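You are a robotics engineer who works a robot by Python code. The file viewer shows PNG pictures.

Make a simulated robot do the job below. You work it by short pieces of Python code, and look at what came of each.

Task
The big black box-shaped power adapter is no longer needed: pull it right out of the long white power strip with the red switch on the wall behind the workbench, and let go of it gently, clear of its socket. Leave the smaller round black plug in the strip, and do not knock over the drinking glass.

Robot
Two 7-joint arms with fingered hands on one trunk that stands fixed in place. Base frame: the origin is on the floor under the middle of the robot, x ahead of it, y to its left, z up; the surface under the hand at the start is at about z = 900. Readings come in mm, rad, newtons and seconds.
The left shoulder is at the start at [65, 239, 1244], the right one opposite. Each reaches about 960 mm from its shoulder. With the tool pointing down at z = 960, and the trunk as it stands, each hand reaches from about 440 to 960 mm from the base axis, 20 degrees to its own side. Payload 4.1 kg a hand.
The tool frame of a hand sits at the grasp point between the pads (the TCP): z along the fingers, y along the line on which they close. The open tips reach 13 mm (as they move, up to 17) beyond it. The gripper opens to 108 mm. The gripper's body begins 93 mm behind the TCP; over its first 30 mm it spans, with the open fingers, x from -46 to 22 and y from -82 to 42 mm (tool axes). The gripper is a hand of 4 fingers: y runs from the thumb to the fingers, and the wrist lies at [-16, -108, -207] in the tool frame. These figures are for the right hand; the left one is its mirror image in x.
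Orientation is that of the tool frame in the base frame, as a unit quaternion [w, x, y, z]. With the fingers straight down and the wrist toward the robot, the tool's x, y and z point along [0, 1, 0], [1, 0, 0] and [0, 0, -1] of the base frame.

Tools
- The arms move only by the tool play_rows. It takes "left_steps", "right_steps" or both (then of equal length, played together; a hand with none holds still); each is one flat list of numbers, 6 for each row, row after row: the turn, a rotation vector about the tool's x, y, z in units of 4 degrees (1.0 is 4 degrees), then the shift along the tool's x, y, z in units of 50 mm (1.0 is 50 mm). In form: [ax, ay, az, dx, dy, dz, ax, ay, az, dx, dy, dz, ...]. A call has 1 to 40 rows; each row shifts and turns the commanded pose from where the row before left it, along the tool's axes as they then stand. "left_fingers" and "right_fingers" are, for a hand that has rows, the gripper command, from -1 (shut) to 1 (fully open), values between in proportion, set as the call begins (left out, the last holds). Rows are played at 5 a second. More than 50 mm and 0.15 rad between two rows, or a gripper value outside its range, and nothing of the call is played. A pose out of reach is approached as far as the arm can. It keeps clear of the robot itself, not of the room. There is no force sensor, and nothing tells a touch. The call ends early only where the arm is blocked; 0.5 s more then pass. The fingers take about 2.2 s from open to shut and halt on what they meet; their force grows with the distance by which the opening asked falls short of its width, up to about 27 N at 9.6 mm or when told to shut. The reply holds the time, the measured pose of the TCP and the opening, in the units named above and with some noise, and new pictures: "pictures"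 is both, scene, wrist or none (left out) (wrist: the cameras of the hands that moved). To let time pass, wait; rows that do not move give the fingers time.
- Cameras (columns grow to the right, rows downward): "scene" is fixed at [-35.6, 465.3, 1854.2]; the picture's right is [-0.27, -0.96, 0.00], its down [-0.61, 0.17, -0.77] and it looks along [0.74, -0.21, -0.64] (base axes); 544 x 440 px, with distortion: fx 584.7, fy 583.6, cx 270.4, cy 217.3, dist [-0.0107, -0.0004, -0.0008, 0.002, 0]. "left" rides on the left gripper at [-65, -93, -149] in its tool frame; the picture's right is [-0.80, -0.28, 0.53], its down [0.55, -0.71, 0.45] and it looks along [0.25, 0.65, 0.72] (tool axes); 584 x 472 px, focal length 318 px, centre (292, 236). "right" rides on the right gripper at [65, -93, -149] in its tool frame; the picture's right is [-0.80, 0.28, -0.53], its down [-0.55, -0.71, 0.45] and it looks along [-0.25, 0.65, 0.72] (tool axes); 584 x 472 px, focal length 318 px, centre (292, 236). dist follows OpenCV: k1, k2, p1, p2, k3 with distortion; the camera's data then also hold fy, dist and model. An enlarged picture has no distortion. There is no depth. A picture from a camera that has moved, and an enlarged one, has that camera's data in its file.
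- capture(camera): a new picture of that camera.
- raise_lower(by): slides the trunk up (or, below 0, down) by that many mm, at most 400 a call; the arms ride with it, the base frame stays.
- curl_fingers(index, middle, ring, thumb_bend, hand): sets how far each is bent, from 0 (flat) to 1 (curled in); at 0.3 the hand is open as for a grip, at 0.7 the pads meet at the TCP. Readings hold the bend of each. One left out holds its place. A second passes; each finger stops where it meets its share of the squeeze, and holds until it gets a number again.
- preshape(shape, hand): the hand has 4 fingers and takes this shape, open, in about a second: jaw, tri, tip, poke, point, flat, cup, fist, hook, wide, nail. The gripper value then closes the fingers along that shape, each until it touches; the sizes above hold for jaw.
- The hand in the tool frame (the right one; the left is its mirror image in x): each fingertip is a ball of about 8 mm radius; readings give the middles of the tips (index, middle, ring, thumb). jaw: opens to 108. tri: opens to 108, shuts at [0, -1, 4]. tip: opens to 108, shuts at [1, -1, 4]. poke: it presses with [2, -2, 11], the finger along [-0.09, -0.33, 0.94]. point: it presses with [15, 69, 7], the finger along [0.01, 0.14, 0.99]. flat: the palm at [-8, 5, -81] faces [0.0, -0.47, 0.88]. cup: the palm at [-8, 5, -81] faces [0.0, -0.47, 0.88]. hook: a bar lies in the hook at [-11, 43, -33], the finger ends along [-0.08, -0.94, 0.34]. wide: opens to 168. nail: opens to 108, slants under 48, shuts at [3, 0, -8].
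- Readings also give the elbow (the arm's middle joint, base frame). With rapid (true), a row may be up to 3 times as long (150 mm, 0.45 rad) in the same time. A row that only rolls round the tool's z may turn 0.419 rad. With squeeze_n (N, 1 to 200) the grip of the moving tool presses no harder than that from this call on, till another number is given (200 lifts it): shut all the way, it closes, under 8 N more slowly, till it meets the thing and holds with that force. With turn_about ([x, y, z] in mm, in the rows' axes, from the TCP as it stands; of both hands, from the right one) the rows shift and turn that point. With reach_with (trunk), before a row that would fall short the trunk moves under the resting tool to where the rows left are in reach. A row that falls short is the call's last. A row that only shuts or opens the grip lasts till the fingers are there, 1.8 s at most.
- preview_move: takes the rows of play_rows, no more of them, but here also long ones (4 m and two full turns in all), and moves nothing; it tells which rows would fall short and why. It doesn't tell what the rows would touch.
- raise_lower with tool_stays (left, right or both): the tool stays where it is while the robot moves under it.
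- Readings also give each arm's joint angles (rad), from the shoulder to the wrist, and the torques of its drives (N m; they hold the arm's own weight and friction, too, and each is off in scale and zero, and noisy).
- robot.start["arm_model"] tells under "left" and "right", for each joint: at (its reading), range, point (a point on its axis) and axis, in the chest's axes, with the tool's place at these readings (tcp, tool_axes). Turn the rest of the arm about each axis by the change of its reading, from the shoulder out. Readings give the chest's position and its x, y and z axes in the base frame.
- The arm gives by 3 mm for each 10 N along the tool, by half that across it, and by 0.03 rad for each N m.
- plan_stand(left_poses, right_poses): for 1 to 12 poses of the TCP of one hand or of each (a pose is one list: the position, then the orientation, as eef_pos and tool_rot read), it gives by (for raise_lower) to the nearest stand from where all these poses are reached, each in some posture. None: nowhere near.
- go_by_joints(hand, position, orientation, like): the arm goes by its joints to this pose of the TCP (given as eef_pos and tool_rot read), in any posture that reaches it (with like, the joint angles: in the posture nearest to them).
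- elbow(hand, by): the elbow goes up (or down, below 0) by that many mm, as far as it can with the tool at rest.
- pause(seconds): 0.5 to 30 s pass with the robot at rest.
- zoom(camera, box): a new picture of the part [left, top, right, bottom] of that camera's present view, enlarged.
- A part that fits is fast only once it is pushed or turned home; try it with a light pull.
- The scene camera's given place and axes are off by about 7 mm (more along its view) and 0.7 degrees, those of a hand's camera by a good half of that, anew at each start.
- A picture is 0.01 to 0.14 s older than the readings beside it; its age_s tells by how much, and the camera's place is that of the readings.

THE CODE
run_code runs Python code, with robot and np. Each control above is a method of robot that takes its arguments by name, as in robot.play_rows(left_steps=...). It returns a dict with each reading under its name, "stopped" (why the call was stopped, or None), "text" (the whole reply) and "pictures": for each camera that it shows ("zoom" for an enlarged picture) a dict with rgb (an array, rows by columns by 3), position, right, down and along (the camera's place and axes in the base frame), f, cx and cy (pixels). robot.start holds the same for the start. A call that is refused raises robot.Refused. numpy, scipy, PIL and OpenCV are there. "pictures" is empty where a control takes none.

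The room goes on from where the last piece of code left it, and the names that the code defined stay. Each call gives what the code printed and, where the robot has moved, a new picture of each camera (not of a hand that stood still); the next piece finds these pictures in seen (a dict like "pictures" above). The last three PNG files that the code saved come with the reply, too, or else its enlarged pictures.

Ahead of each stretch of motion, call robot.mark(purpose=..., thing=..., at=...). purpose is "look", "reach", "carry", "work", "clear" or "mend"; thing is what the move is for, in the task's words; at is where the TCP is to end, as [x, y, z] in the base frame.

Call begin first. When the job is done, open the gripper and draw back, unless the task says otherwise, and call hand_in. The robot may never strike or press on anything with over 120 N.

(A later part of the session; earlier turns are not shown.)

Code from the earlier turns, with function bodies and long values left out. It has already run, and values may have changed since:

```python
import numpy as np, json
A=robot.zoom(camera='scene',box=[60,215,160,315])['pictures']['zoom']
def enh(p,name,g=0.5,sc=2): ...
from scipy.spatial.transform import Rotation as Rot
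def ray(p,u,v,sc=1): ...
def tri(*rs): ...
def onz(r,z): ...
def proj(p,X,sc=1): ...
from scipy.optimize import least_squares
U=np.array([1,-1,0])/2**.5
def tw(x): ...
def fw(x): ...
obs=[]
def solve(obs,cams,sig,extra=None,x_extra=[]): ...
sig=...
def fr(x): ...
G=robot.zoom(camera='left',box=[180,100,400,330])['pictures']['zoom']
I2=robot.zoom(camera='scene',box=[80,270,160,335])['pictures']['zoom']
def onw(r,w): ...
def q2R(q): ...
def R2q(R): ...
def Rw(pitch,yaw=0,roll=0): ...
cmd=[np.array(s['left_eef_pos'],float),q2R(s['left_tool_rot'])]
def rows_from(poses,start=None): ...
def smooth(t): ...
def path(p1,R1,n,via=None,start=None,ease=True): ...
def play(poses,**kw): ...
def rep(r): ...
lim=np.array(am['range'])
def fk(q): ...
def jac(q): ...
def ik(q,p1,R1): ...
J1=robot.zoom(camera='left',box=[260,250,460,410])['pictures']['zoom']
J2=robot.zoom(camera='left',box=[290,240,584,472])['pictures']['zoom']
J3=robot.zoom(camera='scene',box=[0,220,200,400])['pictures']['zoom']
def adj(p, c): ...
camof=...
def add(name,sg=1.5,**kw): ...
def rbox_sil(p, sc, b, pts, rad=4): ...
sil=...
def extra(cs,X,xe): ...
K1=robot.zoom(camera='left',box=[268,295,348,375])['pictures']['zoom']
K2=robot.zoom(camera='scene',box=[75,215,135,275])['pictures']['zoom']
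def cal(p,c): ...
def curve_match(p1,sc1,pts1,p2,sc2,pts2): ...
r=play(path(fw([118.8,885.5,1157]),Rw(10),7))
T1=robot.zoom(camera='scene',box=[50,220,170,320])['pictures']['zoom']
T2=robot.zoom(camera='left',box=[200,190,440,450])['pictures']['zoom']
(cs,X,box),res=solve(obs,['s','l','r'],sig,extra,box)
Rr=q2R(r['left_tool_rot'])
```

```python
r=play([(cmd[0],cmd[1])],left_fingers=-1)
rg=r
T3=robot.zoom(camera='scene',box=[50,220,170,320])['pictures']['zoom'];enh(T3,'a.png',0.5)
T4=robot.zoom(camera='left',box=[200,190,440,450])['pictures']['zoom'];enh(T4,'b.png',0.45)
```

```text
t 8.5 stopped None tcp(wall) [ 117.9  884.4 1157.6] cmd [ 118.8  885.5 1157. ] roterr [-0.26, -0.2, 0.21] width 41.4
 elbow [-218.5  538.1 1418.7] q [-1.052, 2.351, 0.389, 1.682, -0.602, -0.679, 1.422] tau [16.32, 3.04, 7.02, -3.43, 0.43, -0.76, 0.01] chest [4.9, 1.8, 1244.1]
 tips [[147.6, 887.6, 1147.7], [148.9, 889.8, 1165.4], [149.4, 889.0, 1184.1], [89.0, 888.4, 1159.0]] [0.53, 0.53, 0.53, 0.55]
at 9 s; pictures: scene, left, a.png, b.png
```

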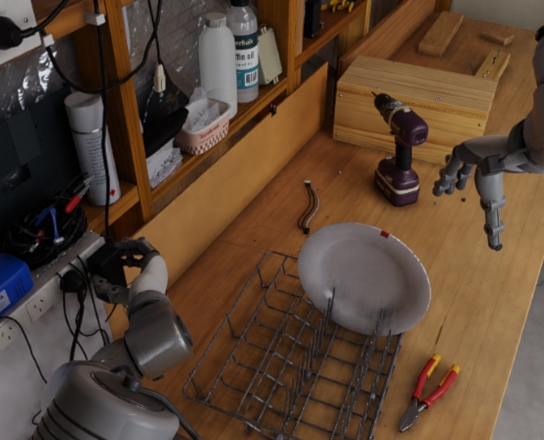

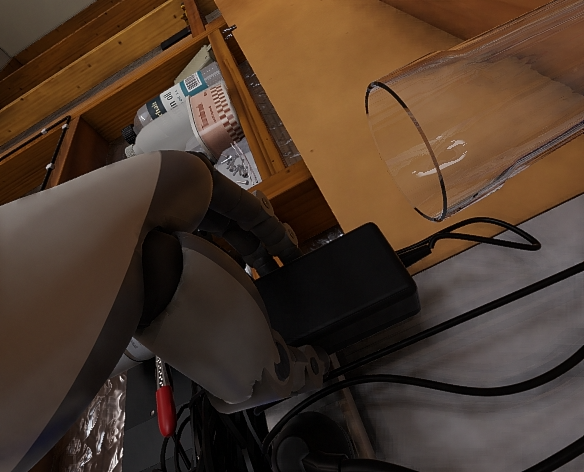

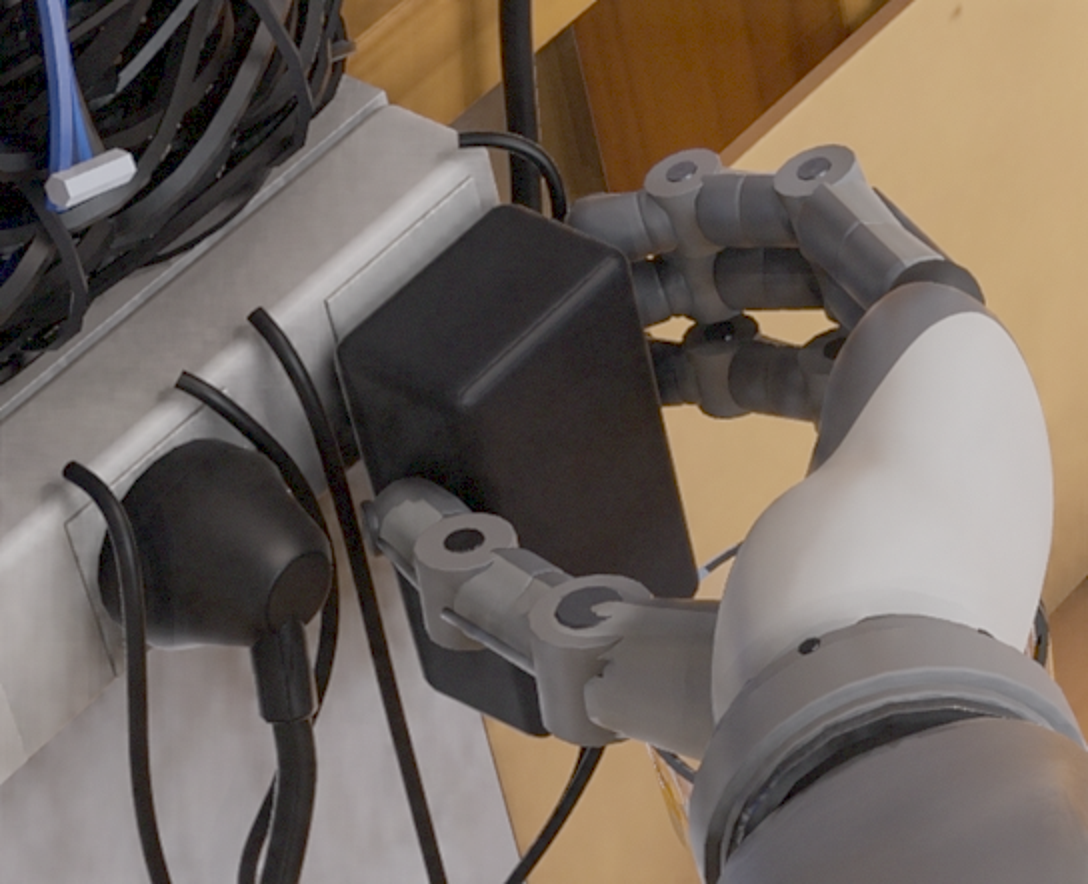

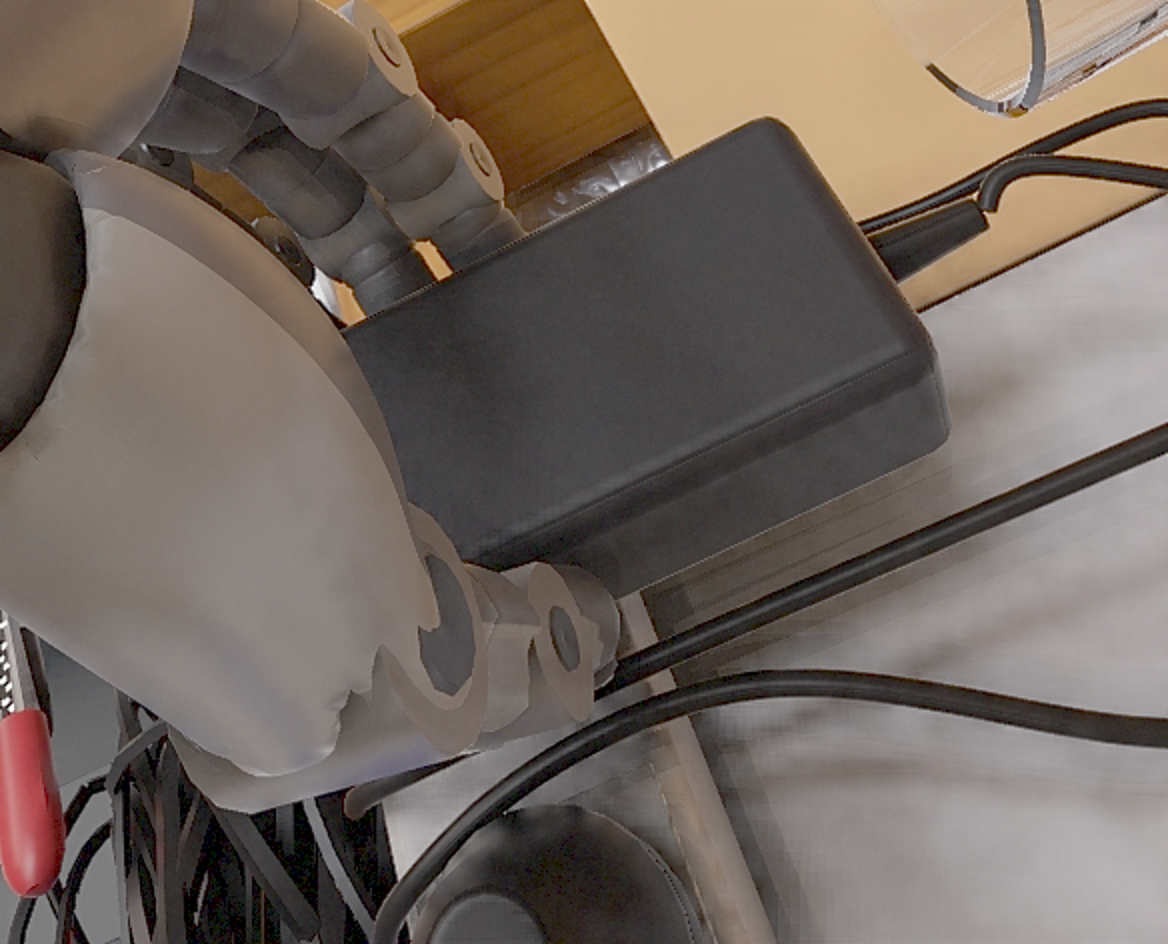

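```python
robot.mark(purpose='work',thing='big black box-shaped power adapter',at=fw([118.8,851,1157]).tolist())
r=play(path(fw([118.8,851,1157]),Rw(10),10))
T5=robot.zoom(camera='scene',box=[50,220,190,350])['pictures']['zoom'];enh(T5,'a.png',0.5)
T6=robot.zoom(camera='left',box=[260,170,584,450])['pictures']['zoom'];enh(T6,'b.png',0.45)
```

```text
t 11.0 stopped None tcp(wall) [ 117.9  848.8 1156.4] cmd [ 118.8  851.  1157. ] roterr [-0.26, -0.2, 0.21] width 37.2
 elbow [-228.   528.9 1422.6] q [-0.991, 2.323, 0.349, 1.827, -0.531, -0.761, 1.312] tau [16.85, 3.98, 8.69, -3.01, 0.05, -1.09, 0.0] chest [4.7, 2.3, 1244.1]
 tips [[146.8, 852.0, 1146.2], [148.3, 855.8, 1165.4], [147.8, 853.1, 1182.8], [88.0, 851.9, 1159.3]] [0.54, 0.53, 0.53, 0.55]
at 11 s; pictures: scene, left, a.png, b.png
```

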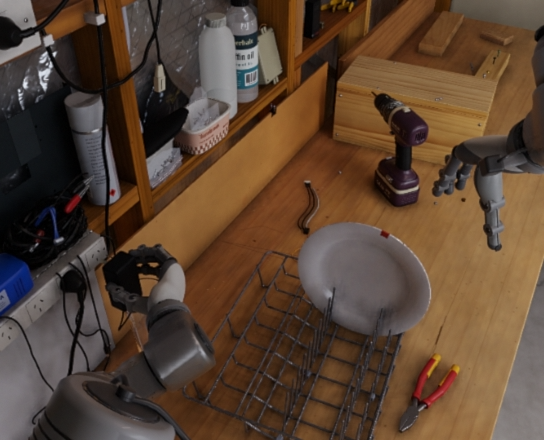

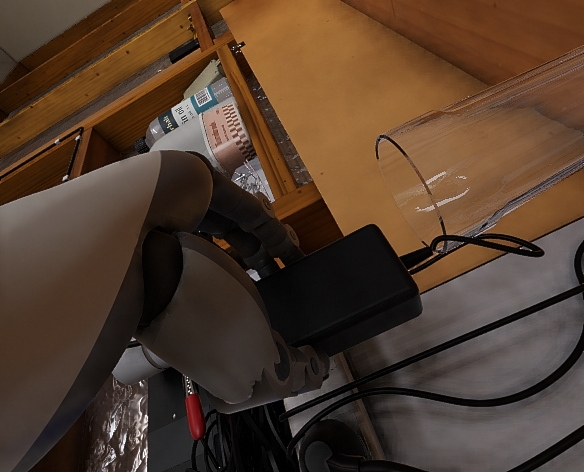

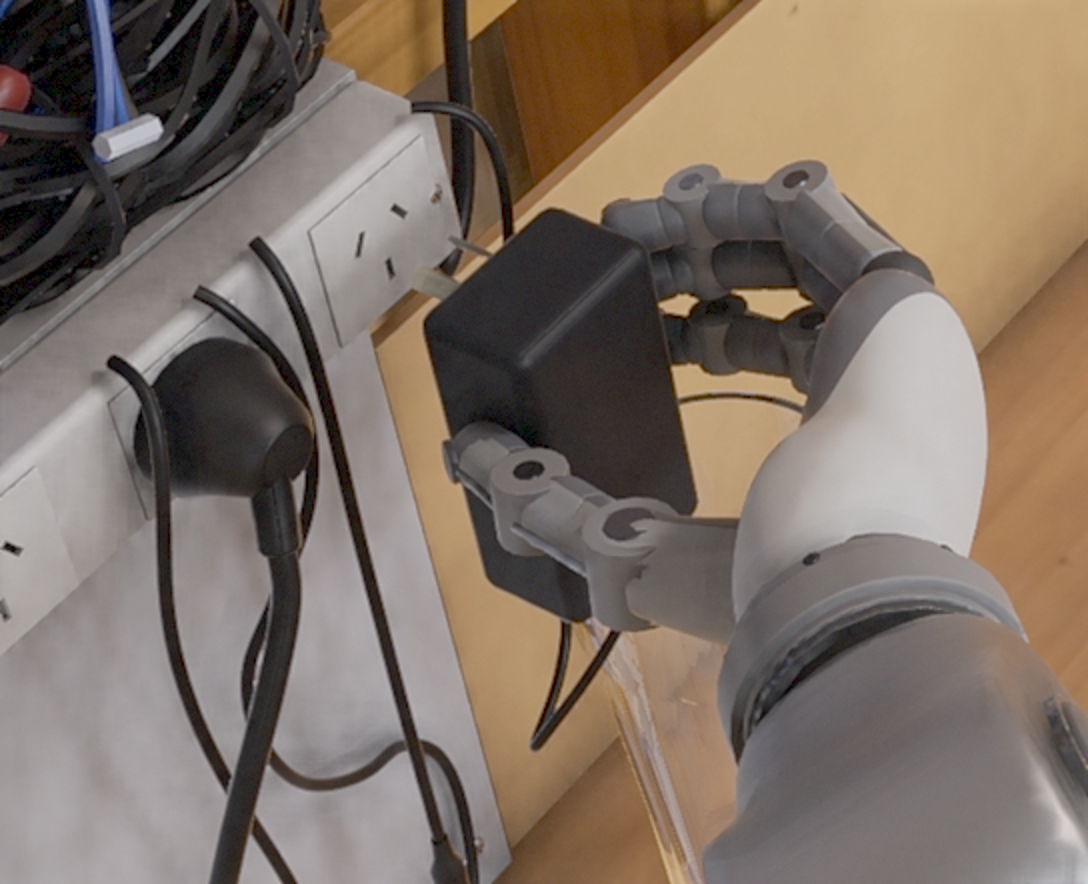

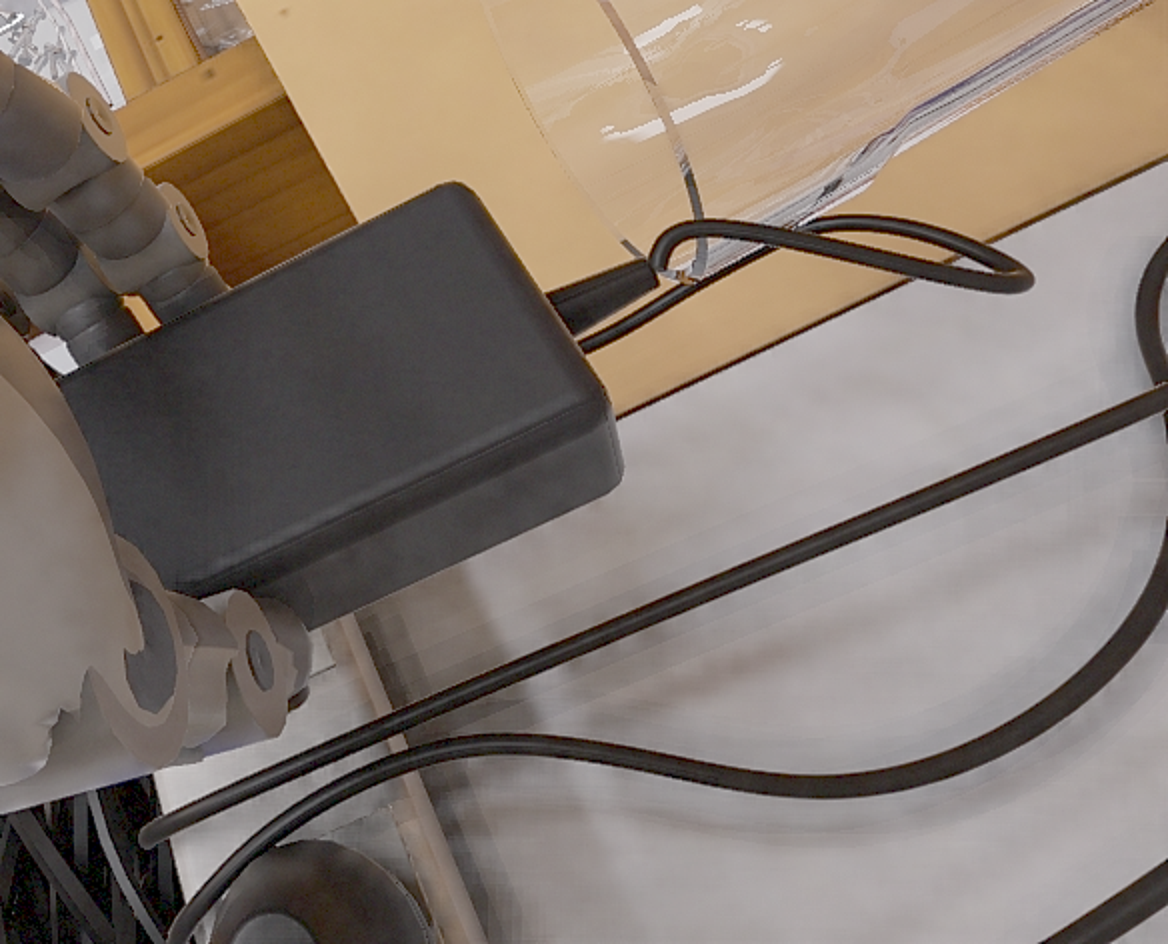

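```python
camof.update(T5='s',T6='l',G='l')
rp=r
T5c,T6c=cal(T5,'s'),cal(T6,'l')
print('holes',[tw(onw(ray(T5c,*q,2),909)) for q in [(360,243),(399,210),(391,267)]])
Gc=cal(G,'l');J3c=cal(J3,'s')
curve_match(J3c,2,[(428,450),(410,540),(390,620),(378,700),(365,780),(350,803)],Gc,2,[(590,365),(612,400),(630,470),(650,545),(680,640),(688,700),(688,750),(705,795),(745,815),(800,835),(820,870),(838,940)])
print()
curve_match(cal(J2,'l'),2,[(380,920),(500,925),(860,945),(1000,850),(1165,750)],J3c,2,[(425,400),(430,425),(428,450),(410,540),(390,620),(378,700),(365,780),(350,803)])
print([tw(onz(ray(Gc,*q,2),905)) for q in [(688,750),(705,795),(745,815),(800,835),(820,870),(838,940)]])
K3=robot.zoom(camera='scene',box=[85,235,145,290])['pictures']['zoom'];enh(K3,'a.png',0.5)
K4=robot.zoom(camera='scene',box=[0,280,200,440])['pictures']['zoom'];enh(K4,'b.png',0.6)
# adapter now, from silhouettes
def f6(x):
    b=box+np.array([x[0],x[0],x[1],x[1],x[2],x[2]])
    return rbox_sil(T6c,2,b,[(100,355),(400,202),(500,225),(580,340),(580,507),(350,612)])+rbox_sil(T5c,2,b,[(490,258),(600,226),(672,380),(520,600),(455,450-20)])
rr=least_squares(f6,[0,-35,0],loss='soft_l1');print(rr.x,rr.fun)
```

```text
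holes [array([ 112. ,  909. , 1182.6]), array([ 125.9,  909. , 1182.4]), array([ 119.2,  909. , 1168.4])]
(428, 450) [613.2 404.6] [  38.5  879.3 1132. ] [0. 0.]
(410, 540) [632.6 479.8] [  16.3  871.2 1114. ] [0.1 0.1]
(390, 620) [649.9 544.5] [   3.5  876.6 1083. ] [0.1 0.1]
(378, 700) [669.1 605.4] [ -14.5  869.8 1065.3] [0.1 0.1]
(365, 780) [684.1 671.1] [ -41.5  847.8 1070. ] [0.1 0.1]
(350, 803) [685.9 684.3] [ -36.7  869.6 1035.1] [0. 0.]

(380, 920) [425. 400.] [  41.1  874.9 1158. ] [1.2 1.2]
(500, 925) [429.  437.7] [  36.6  874.1 1143. ] [0. 0.]
(860, 945) [409. 544.] [  21.3  879.9 1101.6] [0. 0.]
(1000, 850) [402.9 568.3] [  24.6  892.6 1077.3] [0. 0.]
(1165, 750) [395.2 599.2] [  27.9  908.  1046.8] [0.1 0.1]
[array([-34.8, 945.7, 905. ]), array([-55.2, 926.2, 905. ]), array([-59.5, 900.2, 905. ]), array([-61.5, 867.8, 905. ]), array([-74.8, 852. , 905. ]), array([-102.7,  832.5,  905. ])]
[  0.1 -33.8  -1.8] [ 0.4  0.4 -0.2  0.1  0.  -0.2  0.7 -0.5 -1.   0.6 -0.9]
at 11 s; pictures: a.png, b.png
```

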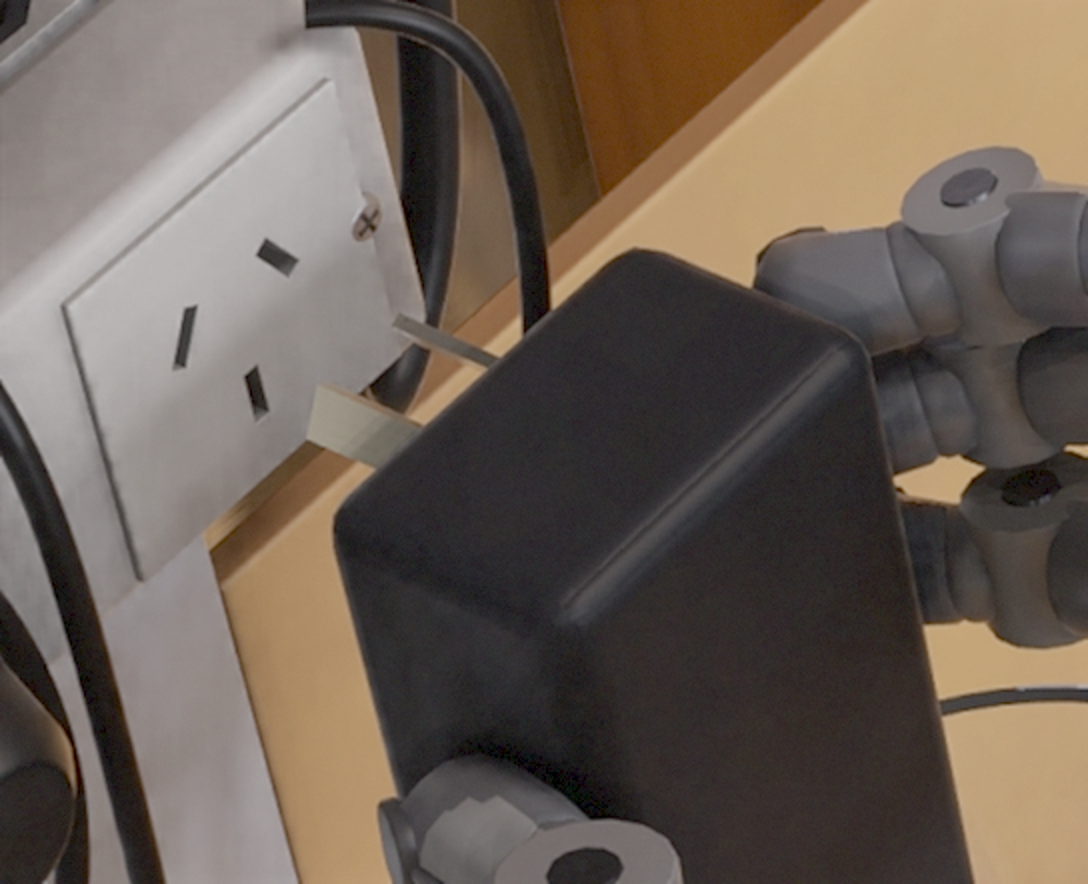

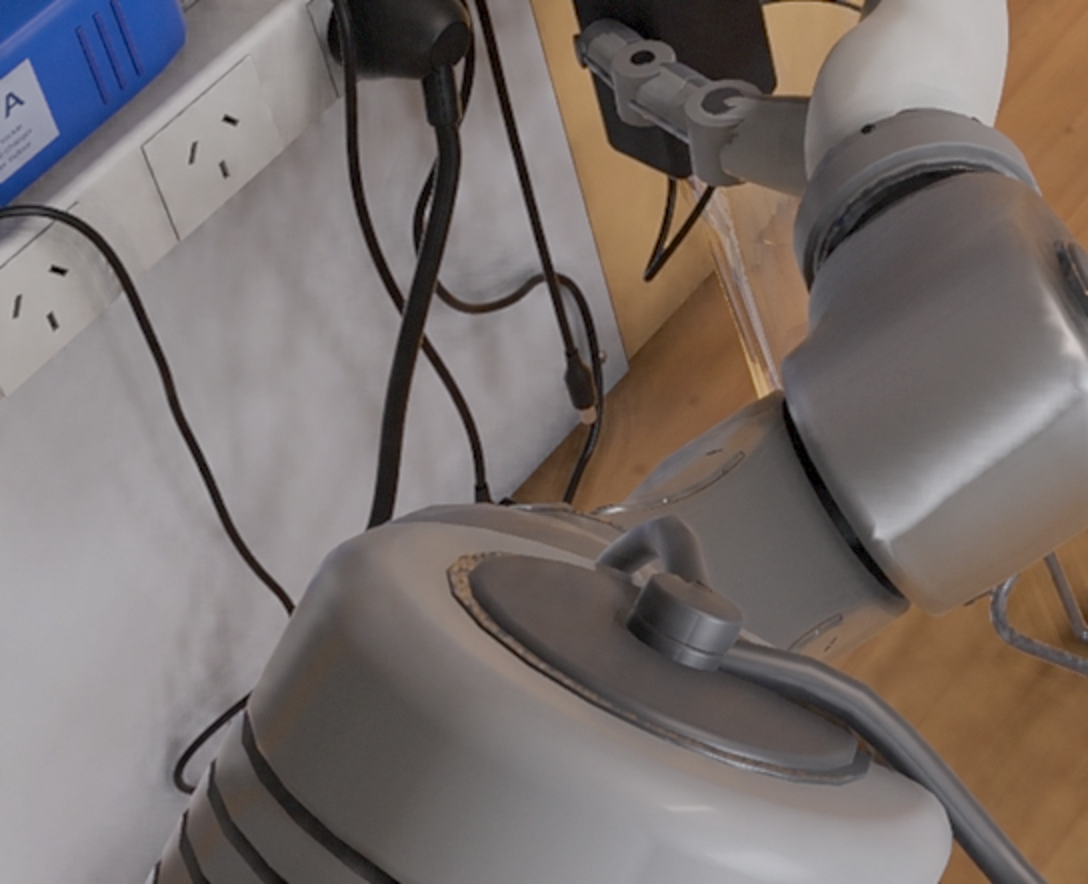

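```python
K3c=cal(K3,'s')
def onu(r,u):
    o,d=r;return o+d*(u-o@U)/(d@U)
print('pin tips',tw(onu(ray(K3c,313,413,2),112)),tw(onu(ray(K3c,397,323,2),126)))
Rm=q2R(rp['left_tool_rot']);pm=np.array(rp['left_eef_pos'])
def totool(xw): return Rm.T@(fw(xw)-pm)
b=box+np.array([0,0,-33.8,-33.8,-1.8,-1.8])
ad=np.array([totool([u,w,z]) for u in (b[0]+1,b[1]-1) for w in b[2:4] for z in b[4:6]])
Qt=totool([117.8,888.7-33.8,1078.7-1.8]);pins=np.array([totool([u,b[3]+18,z]) for u in (111,127) for z in (1178,1183.5)])
print('Q',Qt,'pins',pins)
anchor=fw([141,908,1206])
hand=np.array([[x,y,z] for x,y,z in [(-17,38,4),(36,38,4),(0,-38,8),(-20,65,-45),(42,65,-45),(0,-58,-50),(-25,42,-93),(51,42,-93),(-25,-82,-110),(51,-82,-110),(-85,-93,-149),(-65,-113,-149),(-65,-93,-125),(16,-108,-207)]],float)
def rest_pose(alpha,beta,Qxy,gap):
    R=Rw(80-alpha,90+beta)
    p=fw([Qxy[0],Qxy[1],0])-R@Qt; p[2]=901+gap-(pins@R.T)[:,2].min()
    return p,R
def glassd(xw):
    rad=np.hypot(xw[0]-160,xw[1]-861)-np.interp(xw[2],[900,1067],[31,42])
    return np.hypot(max(rad,0),max(xw[2]-1068,0))
def check(poses,q):
    for p,R in poses:
        A_=[tw(p+R@x) for x in list(ad)+[Qt]+list(pins)];H_=[tw(p+R@x) for x in hand]
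        q=ik(q,p,R);pts=fk(q)[2]
        print(tw(p),'Q',tw(p+R@Qt),'len %.0f'%np.linalg.norm(p+R@Qt-anchor),'glass %.0f %.0f'%(min(map(glassd,A_)),min(map(glassd,H_))),'wmax %.0f %.0f'%(max(x[1] for x in A_),max(x[1] for x in H_)),q.round(2).tolist(),tw(pts[3]))
beta=39;Qxy=(141-85*np.cos(np.radians(beta)),908-85*np.sin(np.radians(beta)))
p1,R1=rest_pose(22,beta,Qxy,10)
def path2(p1,R1,n,c1,c2,lag=0.0):
    p0,R0_=cmd;rv=Rot.from_matrix(R0_.T@R1).as_rotvec();out=[]
    for i in range(1,n+1):
        t=smooth(i/n);tr=smooth(np.clip((i/n-lag)/(0.95-lag),0,1))
        out.append(((1-t)**3*p0+3*t*(1-t)**2*c1+3*t*t*(1-t)*c2+t**3*p1,R0_@Rot.from_rotvec(rv*tr).as_matrix()))
    return out
car=path2(p1,R1,32,fw([5,790,1165]),fw([5,790,1080]),0.1)
check(car,np.array(rp['left_joint angles']))
print(robot.preview_move(left_steps=rows_from(car))['text'])
```

```text
pin tips [ 112.   892.4 1179.1] [ 126.   893.3 1179.9]
Q [-77.2   0.   20.1] pins [[28.6 -7.2 37. ]
 [34.  -7.2 36. ]
 [28.6  8.8 37.1]
 [34.1  8.8 36.1]]
[ 117.8  850.5 1157.1] Q [ 117.9  856.8 1077.6] len 140 glass 10 72 wmax 892 861 [-1.01, 2.34, 0.36, 1.8, -0.54, -0.76, 1.33] [-223.3  535.7 1421. ]
[ 115.   849.  1157.2] Q [ 115.1  855.3 1077.8] len 141 glass 10 72 wmax 890 859 [-1.0, 2.33, 0.35, 1.81, -0.54, -0.76, 1.33] [-226.9  534.9 1420.6]
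[ 110.6  846.6 1157.4] Q [ 110.6  852.9 1077.9] len 143 glass 13 72 wmax 888 857 [-0.99, 2.31, 0.35, 1.82, -0.55, -0.76, 1.32] [-232.5  533.5 1420. ]
[ 104.8  843.5 1157.5] Q [ 105.   849.7 1078. ] len 145 glass 17 72 wmax 885 854 [-0.98, 2.29, 0.34, 1.84, -0.54, -0.76, 1.3] [-239.1  531.8 1419.2]
[  97.8  839.8 1157.4] Q [  98.7  845.7 1077.9] len 149 glass 23 72 wmax 882 851 [-0.97, 2.28, 0.33, 1.87, -0.52, -0.79, 1.28] [-244.5  530.2 1418.8]
[  90.1  835.6 1156.9] Q [  92.   841.  1077.3] len 153 glass 28 72 wmax 878 849 [-0.96, 2.27, 0.31, 1.91, -0.47, -0.83, 1.26] [-248.1  528.9 1418.8]
[  81.9  831.3 1155.8] Q [  85.3  835.9 1076.3] len 159 glass 30 72 wmax 874 846 [-0.95, 2.27, 0.3, 1.95, -0.41, -0.88, 1.23] [-249.6  528.2 1419.1]
[  73.5  826.8 1154. ] Q [  78.7  830.7 1074.6] len 165 glass 33 73 wmax 870 844 [-0.94, 2.27, 0.3, 1.99, -0.34, -0.95, 1.22] [-248.4  528.2 1419.9]
[  65.   822.3 1151.4] Q [  72.6  825.4 1072.1] len 171 glass 38 73 wmax 866 843 [-0.95, 2.28, 0.3, 2.03, -0.25, -1.03, 1.22] [-244.2  529.1 1421.2]
[  56.9  818.  1147.9] Q [  67.2  820.5 1068.8] len 179 glass 44 74 wmax 861 842 [-0.96, 2.3, 0.31, 2.06, -0.16, -1.12, 1.23] [-236.7  530.9 1422.7]
[  49.2  814.  1143.2] Q [  62.5  816.1 1064.6] len 186 glass 50 75 wmax 857 841 [-0.98, 2.33, 0.33, 2.09, -0.07, -1.21, 1.26] [-226.3  533.3 1424.2]
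[  42.2  810.4 1137.5] Q [  58.7  812.3 1059.5] len 193 glass 53 75 wmax 852 840 [-1.0, 2.36, 0.36, 2.1, 0.04, -1.29, 1.3] [-213.6  536.1 1425.3]
[  36.   807.3 1130.5] Q [  55.8  809.4 1053.3] len 201 glass 55 76 wmax 847 839 [-1.03, 2.4, 0.39, 2.11, 0.16, -1.36, 1.35] [-199.1  539.1 1425.7]
[  30.6  804.8 1122.3] Q [  53.9  807.4 1046.1] len 208 glass 57 76 wmax 842 839 [-1.06, 2.44, 0.44, 2.1, 0.29, -1.42, 1.41] [-183.8  542.2 1425. ]
[  26.2  802.8 1112.9] Q [  52.9  806.4 1037.9] len 215 glass 59 70 wmax 837 838 [-1.09, 2.47, 0.48, 2.09, 0.42, -1.47, 1.47] [-168.4  545.2 1423.1]
[  22.6  801.4 1102.4] Q [  52.7  806.4 1028.7] len 223 glass 61 65 wmax 835 838 [-1.12, 2.51, 0.53, 2.05, 0.55, -1.51, 1.52] [-153.2  548.  1419.9]
[  20.1  800.6 1090.8] Q [  53.1  807.5 1018.6] len 230 glass 62 59 wmax 836 838 [-1.15, 2.54, 0.57, 2.01, 0.68, -1.53, 1.58] [-138.7  550.7 1415.3]
[  18.4  800.4 1078.3] Q [  54.2  809.5 1007.7] len 238 glass 64 55 wmax 836 844 [-1.19, 2.58, 0.62, 1.95, 0.81, -1.55, 1.62] [-125.1  553.4 1409.4]
[  17.5  800.7 1065. ] Q [ 55.7 812.3 996. ] len 246 glass 65 53 wmax 837 852 [-1.23, 2.61, 0.66, 1.89, 0.93, -1.55, 1.66] [-112.3  556.  1402.1]
[  17.3  801.5 1051.1] Q [ 57.4 815.9 983.7] len 255 glass 65 45 wmax 839 859 [-1.27, 2.64, 0.7, 1.81, 1.04, -1.55, 1.7] [-100.4  558.5 1393.5]
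[  17.8  802.8 1036.8] Q [ 59.4 820.  971. ] len 264 glass 66 37 wmax 840 866 [-1.31, 2.67, 0.74, 1.73, 1.14, -1.55, 1.72] [ -89.3  560.9 1383.6]
[  18.8  804.3 1022.3] Q [ 61.4 824.5 958. ] len 274 glass 67 32 wmax 843 872 [-1.35, 2.69, 0.77, 1.65, 1.24, -1.54, 1.74] [ -79.   563.1 1372.7]
[  20.2  806.2 1007.9] Q [ 63.5 829.1 944.9] len 284 glass 68 33 wmax 848 877 [-1.39, 2.72, 0.8, 1.56, 1.32, -1.53, 1.75] [ -69.5  565.1 1360.9]
[ 21.9 808.2 993.8] Q [ 65.5 833.8 932.1] len 294 glass 65 40 wmax 852 881 [-1.43, 2.75, 0.83, 1.47, 1.4, -1.52, 1.75] [ -60.7  566.7 1348.4]
[ 23.7 810.4 980.3] Q [ 67.3 838.3 919.7] len 304 glass 62 44 wmax 856 885 [-1.48, 2.77, 0.86, 1.38, 1.47, -1.52, 1.75] [ -52.4  567.8 1335.4]
[ 25.6 812.5 967.8] Q [ 69.  842.5 908.1] len 313 glass 58 32 wmax 860 888 [-1.52, 2.8, 0.88, 1.29, 1.53, -1.51, 1.74] [ -44.9  568.4 1322.4]
[ 27.4 814.5 956.4] Q [ 70.6 846.3 897.4] len 322 glass 54 23 wmax 863 891 [-1.55, 2.82, 0.9, 1.21, 1.58, -1.51, 1.73] [ -38.   568.5 1309.9]
[ 29.  816.3 946.6] Q [ 71.9 849.4 888.1] len 331 glass 52 15 wmax 866 893 [-1.59, 2.85, 0.92, 1.14, 1.61, -1.51, 1.72] [ -31.9  568.2 1298.4]
[ 30.4 817.8 938.5] Q [ 73.1 851.9 880.4] len 337 glass 50 10 wmax 868 894 [-1.61, 2.87, 0.93, 1.09, 1.64, -1.51, 1.71] [ -26.9  567.5 1288.7]
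[ 31.5 819.  932.4] Q [ 74.  853.5 874.4] len 343 glass 48 7 wmax 870 896 [-1.63, 2.88, 0.93, 1.05, 1.65, -1.51, 1.7] [ -23.2  566.8 1281.6]
[ 32.1 819.7 928.6] Q [ 74.7 854.3 870.7] len 346 glass 47 7 wmax 870 897 [-1.64, 2.89, 0.94, 1.03, 1.65, -1.5, 1.7] [ -21.   566.4 1277.7]
[ 32.4 820.  927.3] Q [ 74.9 854.5 869.3] len 347 glass 47 7 wmax 871 897 [-1.64, 2.89, 0.94, 1.03, 1.65, -1.5, 1.7] [ -20.3  566.2 1276.4]
left hand would fall short: row 18, 19, 20, 21, 22, 23, 24, 25, 26, 27, 28, 29, 30, 32 (row 18: joint 1, 2 at its end (1 is at the shoulder); short by 5.0 mm and 0.052 rad; another posture of the arm reaches the last pose; with reach_with the robot looks for a place from which the rows are in reach)
left fingertips at the last pose, as now bent (base frame): [[610.0, 585.0, 919.0], [594.0, 588.0, 929.0], [582.0, 589.0, 942.0], [595.0, 527.0, 927.0]]
at 11 s; pictures: scene
```

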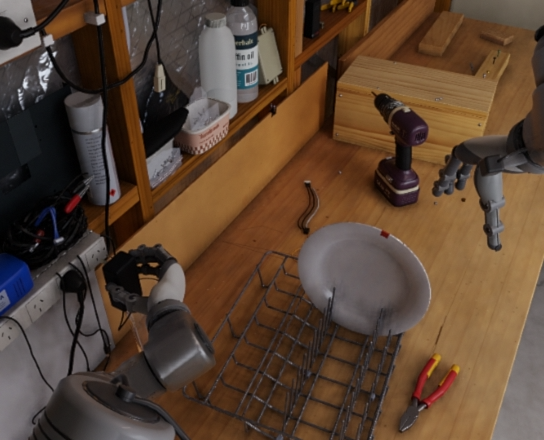

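```python
def rest_pose(alpha,beta,Qxy,gap):
    R=Rw(100+alpha,90+beta)
    p=fw([Qxy[0],Qxy[1],0])-R@Qt; p[2]=901+gap-(pins@R.T)[:,2].min()
    return p,R
p1,R1=rest_pose(20,beta,Qxy,10)
print(np.degrees(Rot.from_matrix(cmd[1].T@R1).magnitude()))
car=path2(p1,R1,36,fw([5,790,1165]),fw([0,790,1080]),0.08)
check(car,np.array(rp['left_joint angles']))
print(robot.preview_move(left_steps=rows_from(car))['text'])
# all postures for the end pose
def postures(p,R,n=300):
    rng=np.random.default_rng(0);out=[]
    for _ in range(n):
        def f(q):
            pp,RR,_,_=fk(q);return np.r_[(p-pp)/300,Rot.from_matrix(R@RR.T).as_rotvec()]
        x=least_squares(f,rng.uniform(lim[:,0],lim[:,1]),bounds=(lim[:,0],lim[:,1]),max_nfev=40)
        if x.cost<1e-6: out.append(x.x)
    return sorted(out,key=lambda q:(np.sign(q[5]),fk(q)[2][3][2]))
for q in postures(p1,R1,60): print(q.round(2).tolist(),tw(fk(q)[2][3]))
```

```text
151.40804036511878
[ 118.   850.6 1157.1] Q [ 118.1  856.9 1077.6] len 140 glass 10 72 wmax 892 861 [-1.01, 2.34, 0.36, 1.8, -0.54, -0.75, 1.33] [-223.   535.8 1421. ]
[ 115.8  849.4 1157.2] Q [ 115.8  855.7 1077.7] len 141 glass 10 72 wmax 891 860 [-1.0, 2.33, 0.35, 1.81, -0.54, -0.76, 1.33] [-225.9  535.1 1420.7]
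[ 112.2  847.5 1157.4] Q [ 112.3  853.8 1077.9] len 142 glass 12 72 wmax 889 858 [-1.0, 2.32, 0.35, 1.82, -0.54, -0.76, 1.32] [-230.4  534.  1420.2]
[ 107.5  844.9 1157.5] Q [ 108.1  851.  1078. ] len 144 glass 15 72 wmax 887 855 [-0.99, 2.3, 0.34, 1.83, -0.54, -0.76, 1.31] [-236.1  532.7 1419.3]
[ 101.8  841.9 1157.5] Q [ 103.8  847.3 1078. ] len 147 glass 19 73 wmax 884 853 [-0.98, 2.28, 0.34, 1.85, -0.53, -0.78, 1.31] [-242.5  531.3 1417.9]
[  95.3  838.4 1157.3] Q [  99.6  842.8 1077.8] len 150 glass 23 74 wmax 881 851 [-0.98, 2.26, 0.34, 1.88, -0.51, -0.8, 1.31] [-249.2  529.9 1416. ]
[  88.2  834.7 1156.7] Q [  95.5  837.7 1077.4] len 154 glass 28 75 wmax 878 849 [-0.97, 2.25, 0.34, 1.91, -0.49, -0.83, 1.32] [-256.   528.5 1413.7]
[  80.7  830.7 1155.7] Q [  91.8  832.2 1076.8] len 158 glass 30 76 wmax 874 847 [-0.97, 2.23, 0.34, 1.93, -0.46, -0.86, 1.33] [-262.6  527.2 1410.9]
[  73.1  826.7 1154.2] Q [  88.6  826.6 1076. ] len 162 glass 32 77 wmax 871 845 [-0.98, 2.21, 0.35, 1.96, -0.43, -0.9, 1.35] [-268.4  526.2 1408. ]
[  65.4  822.7 1152. ] Q [  86.  821. 1075.] len 167 glass 34 79 wmax 868 844 [-0.98, 2.19, 0.36, 1.99, -0.39, -0.95, 1.38] [-273.4  525.4 1405.2]
[  57.9  818.8 1149.1] Q [  84.   815.7 1073.8] len 171 glass 37 81 wmax 864 842 [-0.99, 2.18, 0.37, 2.02, -0.35, -1.0, 1.43] [-277.2  524.9 1402.5]
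[  50.7  815.1 1145.5] Q [  82.7  810.8 1072.6] len 175 glass 40 83 wmax 860 841 [-1.01, 2.17, 0.38, 2.05, -0.31, -1.05, 1.48] [-279.8  524.7 1400.1]
[  43.9  811.6 1141. ] Q [  82.   806.6 1071.2] len 179 glass 43 85 wmax 857 840 [-1.02, 2.17, 0.4, 2.07, -0.26, -1.1, 1.54] [-281.2  525.  1398.1]
[  37.6  808.5 1135.7] Q [  81.9  803.1 1069.7] len 182 glass 45 87 wmax 853 839 [-1.04, 2.17, 0.42, 2.09, -0.21, -1.14, 1.61] [-281.4  525.6 1396.5]
[  31.8  805.7 1129.6] Q [  82.3  800.6 1068.1] len 184 glass 47 88 wmax 849 838 [-1.06, 2.17, 0.44, 2.11, -0.16, -1.19, 1.69] [-280.8  526.4 1395.1]
[  26.8  803.3 1122.6] Q [  83.   799.  1066.3] len 186 glass 48 89 wmax 845 838 [-1.08, 2.17, 0.46, 2.12, -0.1, -1.23, 1.77] [-279.4  527.6 1393.8]
[  22.4  801.2 1114.9] Q [  83.9  798.5 1064.3] len 188 glass 50 90 wmax 841 837 [-1.1, 2.17, 0.48, 2.13, -0.04, -1.26, 1.86] [-277.6  528.8 1392.7]
[  18.6  799.6 1106.4] Q [  84.9  799.  1062. ] len 189 glass 51 91 wmax 837 836 [-1.12, 2.18, 0.5, 2.14, 0.02, -1.28, 1.96] [-275.5  530.2 1391.5]
[  15.6  798.4 1097.3] Q [  85.7  800.5 1059.4] len 190 glass 52 92 wmax 833 835 [-1.15, 2.18, 0.52, 2.14, 0.08, -1.3, 2.06] [-273.3  531.7 1390.2]
[  13.2  797.6 1087.5] Q [  86.4  802.9 1056.4] len 191 glass 52 93 wmax 832 833 [-1.17, 2.19, 0.55, 2.14, 0.14, -1.31, 2.15] [-271.2  533.1 1388.8]
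[  11.3  797.2 1077.3] Q [  86.7  806.2 1052.9] len 192 glass 50 94 wmax 834 832 [-1.19, 2.19, 0.57, 2.14, 0.2, -1.3, 2.25] [-269.1  534.5 1387.3]
[  10.1  797.  1066.7] Q [  86.7  810.1 1049. ] len 193 glass 48 96 wmax 837 832 [-1.21, 2.2, 0.59, 2.13, 0.26, -1.29, 2.34] [-267.2  536.  1385.6]
[   9.3  797.2 1055.9] Q [  86.3  814.5 1044.4] len 195 glass 47 99 wmax 840 834 [-1.24, 2.2, 0.61, 2.12, 0.31, -1.27, 2.44] [-265.4  537.4 1383.7]
[   9.   797.6 1045. ] Q [  85.6  819.2 1039.4] len 197 glass 45 103 wmax 843 838 [-1.26, 2.21, 0.63, 2.11, 0.35, -1.25, 2.52] [-263.7  538.8 1381.6]
[   9.   798.2 1034.1] Q [  84.5  824.1 1033.8] len 200 glass 44 107 wmax 846 841 [-1.28, 2.21, 0.64, 2.1, 0.39, -1.22, 2.61] [-262.1  540.2 1379.3]
[   9.4  799.  1023.4] Q [  83.1  829.  1027.9] len 203 glass 44 110 wmax 849 844 [-1.31, 2.22, 0.66, 2.08, 0.43, -1.19, 2.69] [-260.5  541.7 1376.9]
[   9.9  799.9 1013. ] Q [  81.6  833.8 1021.6] len 207 glass 44 113 wmax 852 846 [-1.33, 2.22, 0.67, 2.06, 0.46, -1.15, 2.76] [-258.8  543.1 1374.4]
[  10.6  800.9 1003.2] Q [  80.   838.3 1015.2] len 212 glass 45 116 wmax 855 848 [-1.36, 2.23, 0.69, 2.05, 0.48, -1.12, 2.83] [-257.2  544.5 1371.7]
[ 11.4 801.8 993.9] Q [  78.4  842.4 1008.9] len 217 glass 46 117 wmax 858 849 [-1.38, 2.23, 0.7, 2.03, 0.5, -1.08, 2.89] [-255.5  546.  1369.1]
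[ 12.2 802.8 985.5] Q [  77.   846.  1002.7] len 222 glass 47 115 wmax 860 850 [-1.4, 2.24, 0.71, 2.01, 0.51, -1.05, 2.94] [-253.7  547.4 1366.5]
[ 13.  803.7 978. ] Q [ 75.8 849.  996.9] len 227 glass 48 113 wmax 862 851 [-1.42, 2.25, 0.71, 2.0, 0.52, -1.02, 2.99] [-251.9  548.7 1364.1]
[ 13.7 804.5 971.6] Q [ 75.  851.4 991.7] len 231 glass 49 111 wmax 863 852 [-1.44, 2.25, 0.72, 1.99, 0.53, -1.0, 3.03] [-250.1  550.  1361.8]
[ 14.4 805.2 966.4] Q [ 74.5 853.1 987.2] len 235 glass 49 110 wmax 865 852 [-1.45, 2.26, 0.72, 1.97, 0.53, -0.98, 3.05] [-248.2  551.1 1359.9]
[ 14.8 805.7 962.5] Q [ 74.6 854.1 983.7] len 238 glass 49 109 wmax 865 853 [-1.46, 2.26, 0.72, 1.97, 0.53, -0.97, 3.07] [-246.4  552.1 1358.5]
[ 15.1 806.  960.1] Q [ 74.8 854.4 981.3] len 240 glass 49 109 wmax 866 853 [-1.47, 2.27, 0.72, 1.96, 0.52, -0.97, 3.08] [-244.8  552.8 1357.6]
[ 15.2 806.1 959.3] Q [ 74.9 854.5 980.5] len 241 glass 49 109 wmax 866 853 [-1.47, 2.27, 0.72, 1.96, 0.52, -0.97, 3.08] [-244.3  553.1 1357.3]
left hand would fall short: row 30, 31, 32, 33, 35 (row 30: joint 1, 7 at its end (1 is at the shoulder); short by 8.0 mm and 0.052 rad; another posture of the arm reaches the last pose; with reach_with the robot looks for a place from which the rows are in reach)
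left fingertips at the last pose, as now bent (base frame): [[593.0, 587.0, 960.0], [577.0, 589.0, 950.0], [559.0, 591.0, 946.0], [575.0, 529.0, 955.0]]
[0.75, -0.1, 0.98, 1.87, -0.6, -1.38, 0.63] [107.5 378.9 968.7]
[0.75, -0.1, 0.98, 1.87, -0.6, -1.38, 0.63] [107.5 378.9 968.7]
[0.12, 0.94, -0.14, 2.0, 0.21, -1.6, 2.01] [-283.8  484.3 1019.8]
[1.0, -0.17, 1.3, 1.86, -0.7, -1.22, 0.39] [ 170.1  383.1 1032.2]
[0.35, 1.48, -0.78, 2.06, 0.45, -1.33, 2.59] [-323.   543.  1206.7]
[0.37, 1.5, -0.81, 2.07, 0.46, -1.32, 2.61] [-322.1  544.2 1211.8]
[0.44, 1.53, -0.9, 2.07, 0.46, -1.29, 2.65] [-319.1  547.4 1226.2]
[0.51, 1.56, -1.0, 2.07, 0.47, -1.27, 2.69] [-315.9  550.  1238.6]
[0.58, 1.58, -1.09, 2.08, 0.47, -1.25, 2.72] [-312.5  552.3 1249.6]
[0.61, 1.58, -1.13, 2.08, 0.47, -1.24, 2.73] [-311.2  553.  1253.6]
[0.66, 1.59, -1.19, 2.08, 0.47, -1.23, 2.75] [-308.7  554.4 1260.5]
[0.87, 1.62, -1.46, 2.08, 0.47, -1.18, 2.83] [-298.7  558.8 1284.2]
[1.72, 0.1, 2.23, 1.83, -0.77, -0.72, -0.41] [ 212.5  452.4 1286.9]
[1.8, 0.19, 2.34, 1.84, -0.73, -0.65, -0.58] [ 195.2  468.5 1325.3]
[1.81, 0.2, 2.36, 1.84, -0.73, -0.64, -0.6] [ 193.2  470.  1328.8]
[1.41, 1.61, -2.13, 2.08, 0.44, -1.08, 3.0] [-268.7  566.8 1334.1]
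[1.42, 1.61, -2.13, 2.08, 0.44, -1.08, 3.0] [-268.3  566.9 1334.6]
[1.88, 0.33, 2.47, 1.85, -0.64, -0.57, -0.84] [ 163.9  489.3 1369.3]
[0.49, 0.06, 0.98, 2.04, 2.85, 1.54, -2.55] [  0.5 385.5 915.1]
[0.85, -0.16, 1.43, 2.08, 2.71, 1.33, -2.98] [131.7 373.4 985.8]
[0.13, 0.91, 0.23, 1.9, -2.82, 1.6, -1.51] [-282.   486.9 1021.6]
[1.16, -0.19, 1.82, 2.08, 2.68, 1.14, 2.99] [ 197.4  383.  1070.8]
[1.46, -0.11, 2.18, 2.07, 2.72, 0.95, 2.67] [ 228.2  405.8 1167.7]
[0.56, 1.55, -0.75, 1.85, -2.44, 1.25, -0.82] [-306.4  556.  1248.9]
[0.97, 1.61, -1.28, 1.85, -2.4, 1.15, -0.67] [-284.6  565.1 1297.8]
[1.51, 1.58, -1.95, 1.84, -2.38, 1.03, -0.51] [-248.7  572.6 1348.9]
[1.75, 1.5, -2.28, 1.83, -2.37, 0.95, -0.39] [-219.   575.5 1378.6]
at 11 s; pictures: scene
```

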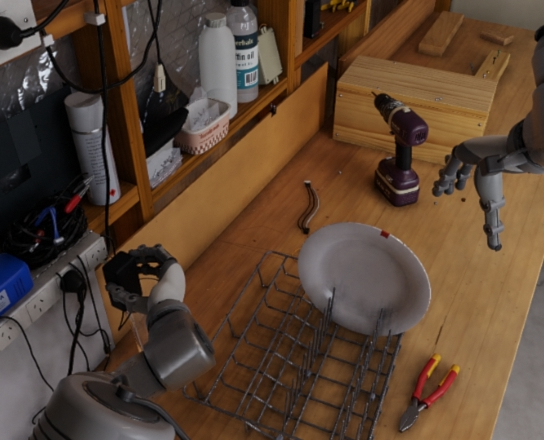

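```python
def Qof(beta,h): return (141-h*np.cos(np.radians(beta)),908-h*np.sin(np.radians(beta)))
for be,h in ((39,85),(30,85),(22,85)):
    for al in (20,14):
        p1,R1=rest_pose(al,be,Qof(be,h),10)
        for lag in (0.05,):
            car=path2(p1,R1,36,fw([5,790,1165]),fw([0,790,1080]),lag)
            print(be,al,lag,tw(p1),robot.preview_move(left_steps=rows_from(car))['text'].split('\n')[0][:170])
# self-motion at the present pose
q=np.array(rp['left_joint angles']);p,R=fk(q)[:2];nprev=None
for i in range(60):
    n=np.linalg.svd(jac(q))[2][-1]
    if nprev is None:
        if fk(q+0.01*n)[2][3][2]>fk(q)[2][3][2]: n=-n
    elif n@nprev<0:n=-n
    nprev=n;q=ik(q+0.08*n,p,R)
    if i%3==0: print(q.round(2).tolist(),tw(fk(q)[2][3]))
```

```text
39 20 0.05 [ 15.2 806.1 959.3] left hand would fall short: row 30, 31, 32, 33, 35 (row 30: joint 1, 7 at its end (1 is at the shoulder); short by 8.0 mm and 0.052 rad; another posture of the arm reache
39 14 0.05 [ 13.8 805.  957.8] left hand would fall short: row 33, 35 (row 33: joint 1, 7 at its end (1 is at the shoulder); short by 7.0 mm and 0.017 rad; another posture of the arm reaches the last p
30 20 0.05 [  0.8 827.  959.3] left hand would fall short: row 31, 32, 33, 35 (row 31: joint 1, 7 at its end (1 is at the shoulder); short by 5.0 mm and 0.017 rad; another posture of the arm reaches th
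30 14 0.05 [ -0.7 826.1 957.8] every row is in reach
22 20 0.05 [ -9.1 847.3 959.3] left hand would fall short: row 32, 33, 34 (row 32: joint 1, 7 at its end (1 is at the shoulder); short by 9.0 mm and 0.035 rad; another posture of the arm reaches the la
22 14 0.05 [-10.7 846.7 957.8] every row is in reach
[-1.03, 2.3, 0.4, 1.83, -0.52, -0.75, 1.27] [-234.6  535.2 1415.2]
[-1.15, 2.25, 0.57, 1.82, -0.5, -0.73, 1.17] [-250.4  538.  1396.7]
[-1.29, 2.21, 0.74, 1.82, -0.49, -0.71, 1.09] [-261.8  539.7 1380.9]
[-1.43, 2.18, 0.92, 1.82, -0.47, -0.7, 1.01] [-270.5  540.7 1367.1]
[-1.58, 2.17, 1.09, 1.82, -0.46, -0.69, 0.95] [-277.4  541.2 1354.7]
[-1.73, 2.16, 1.27, 1.82, -0.45, -0.68, 0.89] [-283.1  541.4 1343. ]
[-1.89, 2.16, 1.44, 1.82, -0.44, -0.67, 0.83] [-288.1  541.4 1331.6]
[-2.04, 2.16, 1.61, 1.82, -0.42, -0.67, 0.77] [-292.5  541.1 1319.9]
[-2.19, 2.17, 1.79, 1.83, -0.41, -0.66, 0.71] [-296.7  540.5 1307.3]
[-2.34, 2.19, 1.96, 1.84, -0.39, -0.66, 0.63] [-300.6  539.5 1293.1]
[-2.48, 2.22, 2.13, 1.85, -0.37, -0.65, 0.55] [-304.2  538.  1276.6]
[-2.61, 2.26, 2.29, 1.86, -0.33, -0.65, 0.45] [-307.1  535.7 1256.6]
[-2.72, 2.32, 2.45, 1.88, -0.28, -0.65, 0.32] [-308.8  532.1 1232.5]
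[-2.81, 2.39, 2.59, 1.89, -0.23, -0.65, 0.17] [-308.   527.2 1204.5]
[-2.87, 2.47, 2.71, 1.91, -0.16, -0.66, 0.01] [-303.8  520.6 1173.6]
[-2.9, 2.56, 2.82, 1.93, -0.08, -0.68, -0.16] [-295.3  512.6 1141.3]
[-2.92, 2.67, 2.91, 1.94, -0.01, -0.71, -0.34] [-282.1  503.3 1108.9]
[-2.92, 2.77, 3.0, 1.96, 0.06, -0.74, -0.52] [-263.9  492.6 1077.4]
[-2.91, 2.88, 3.09, 1.97, 0.12, -0.79, -0.7] [-240.3  480.8 1047.7]
[-2.89, 3.0, 3.17, 1.98, 0.17, -0.84, -0.88] [-211.2  468.  1021. ]
at 11 s; pictures: scene
```

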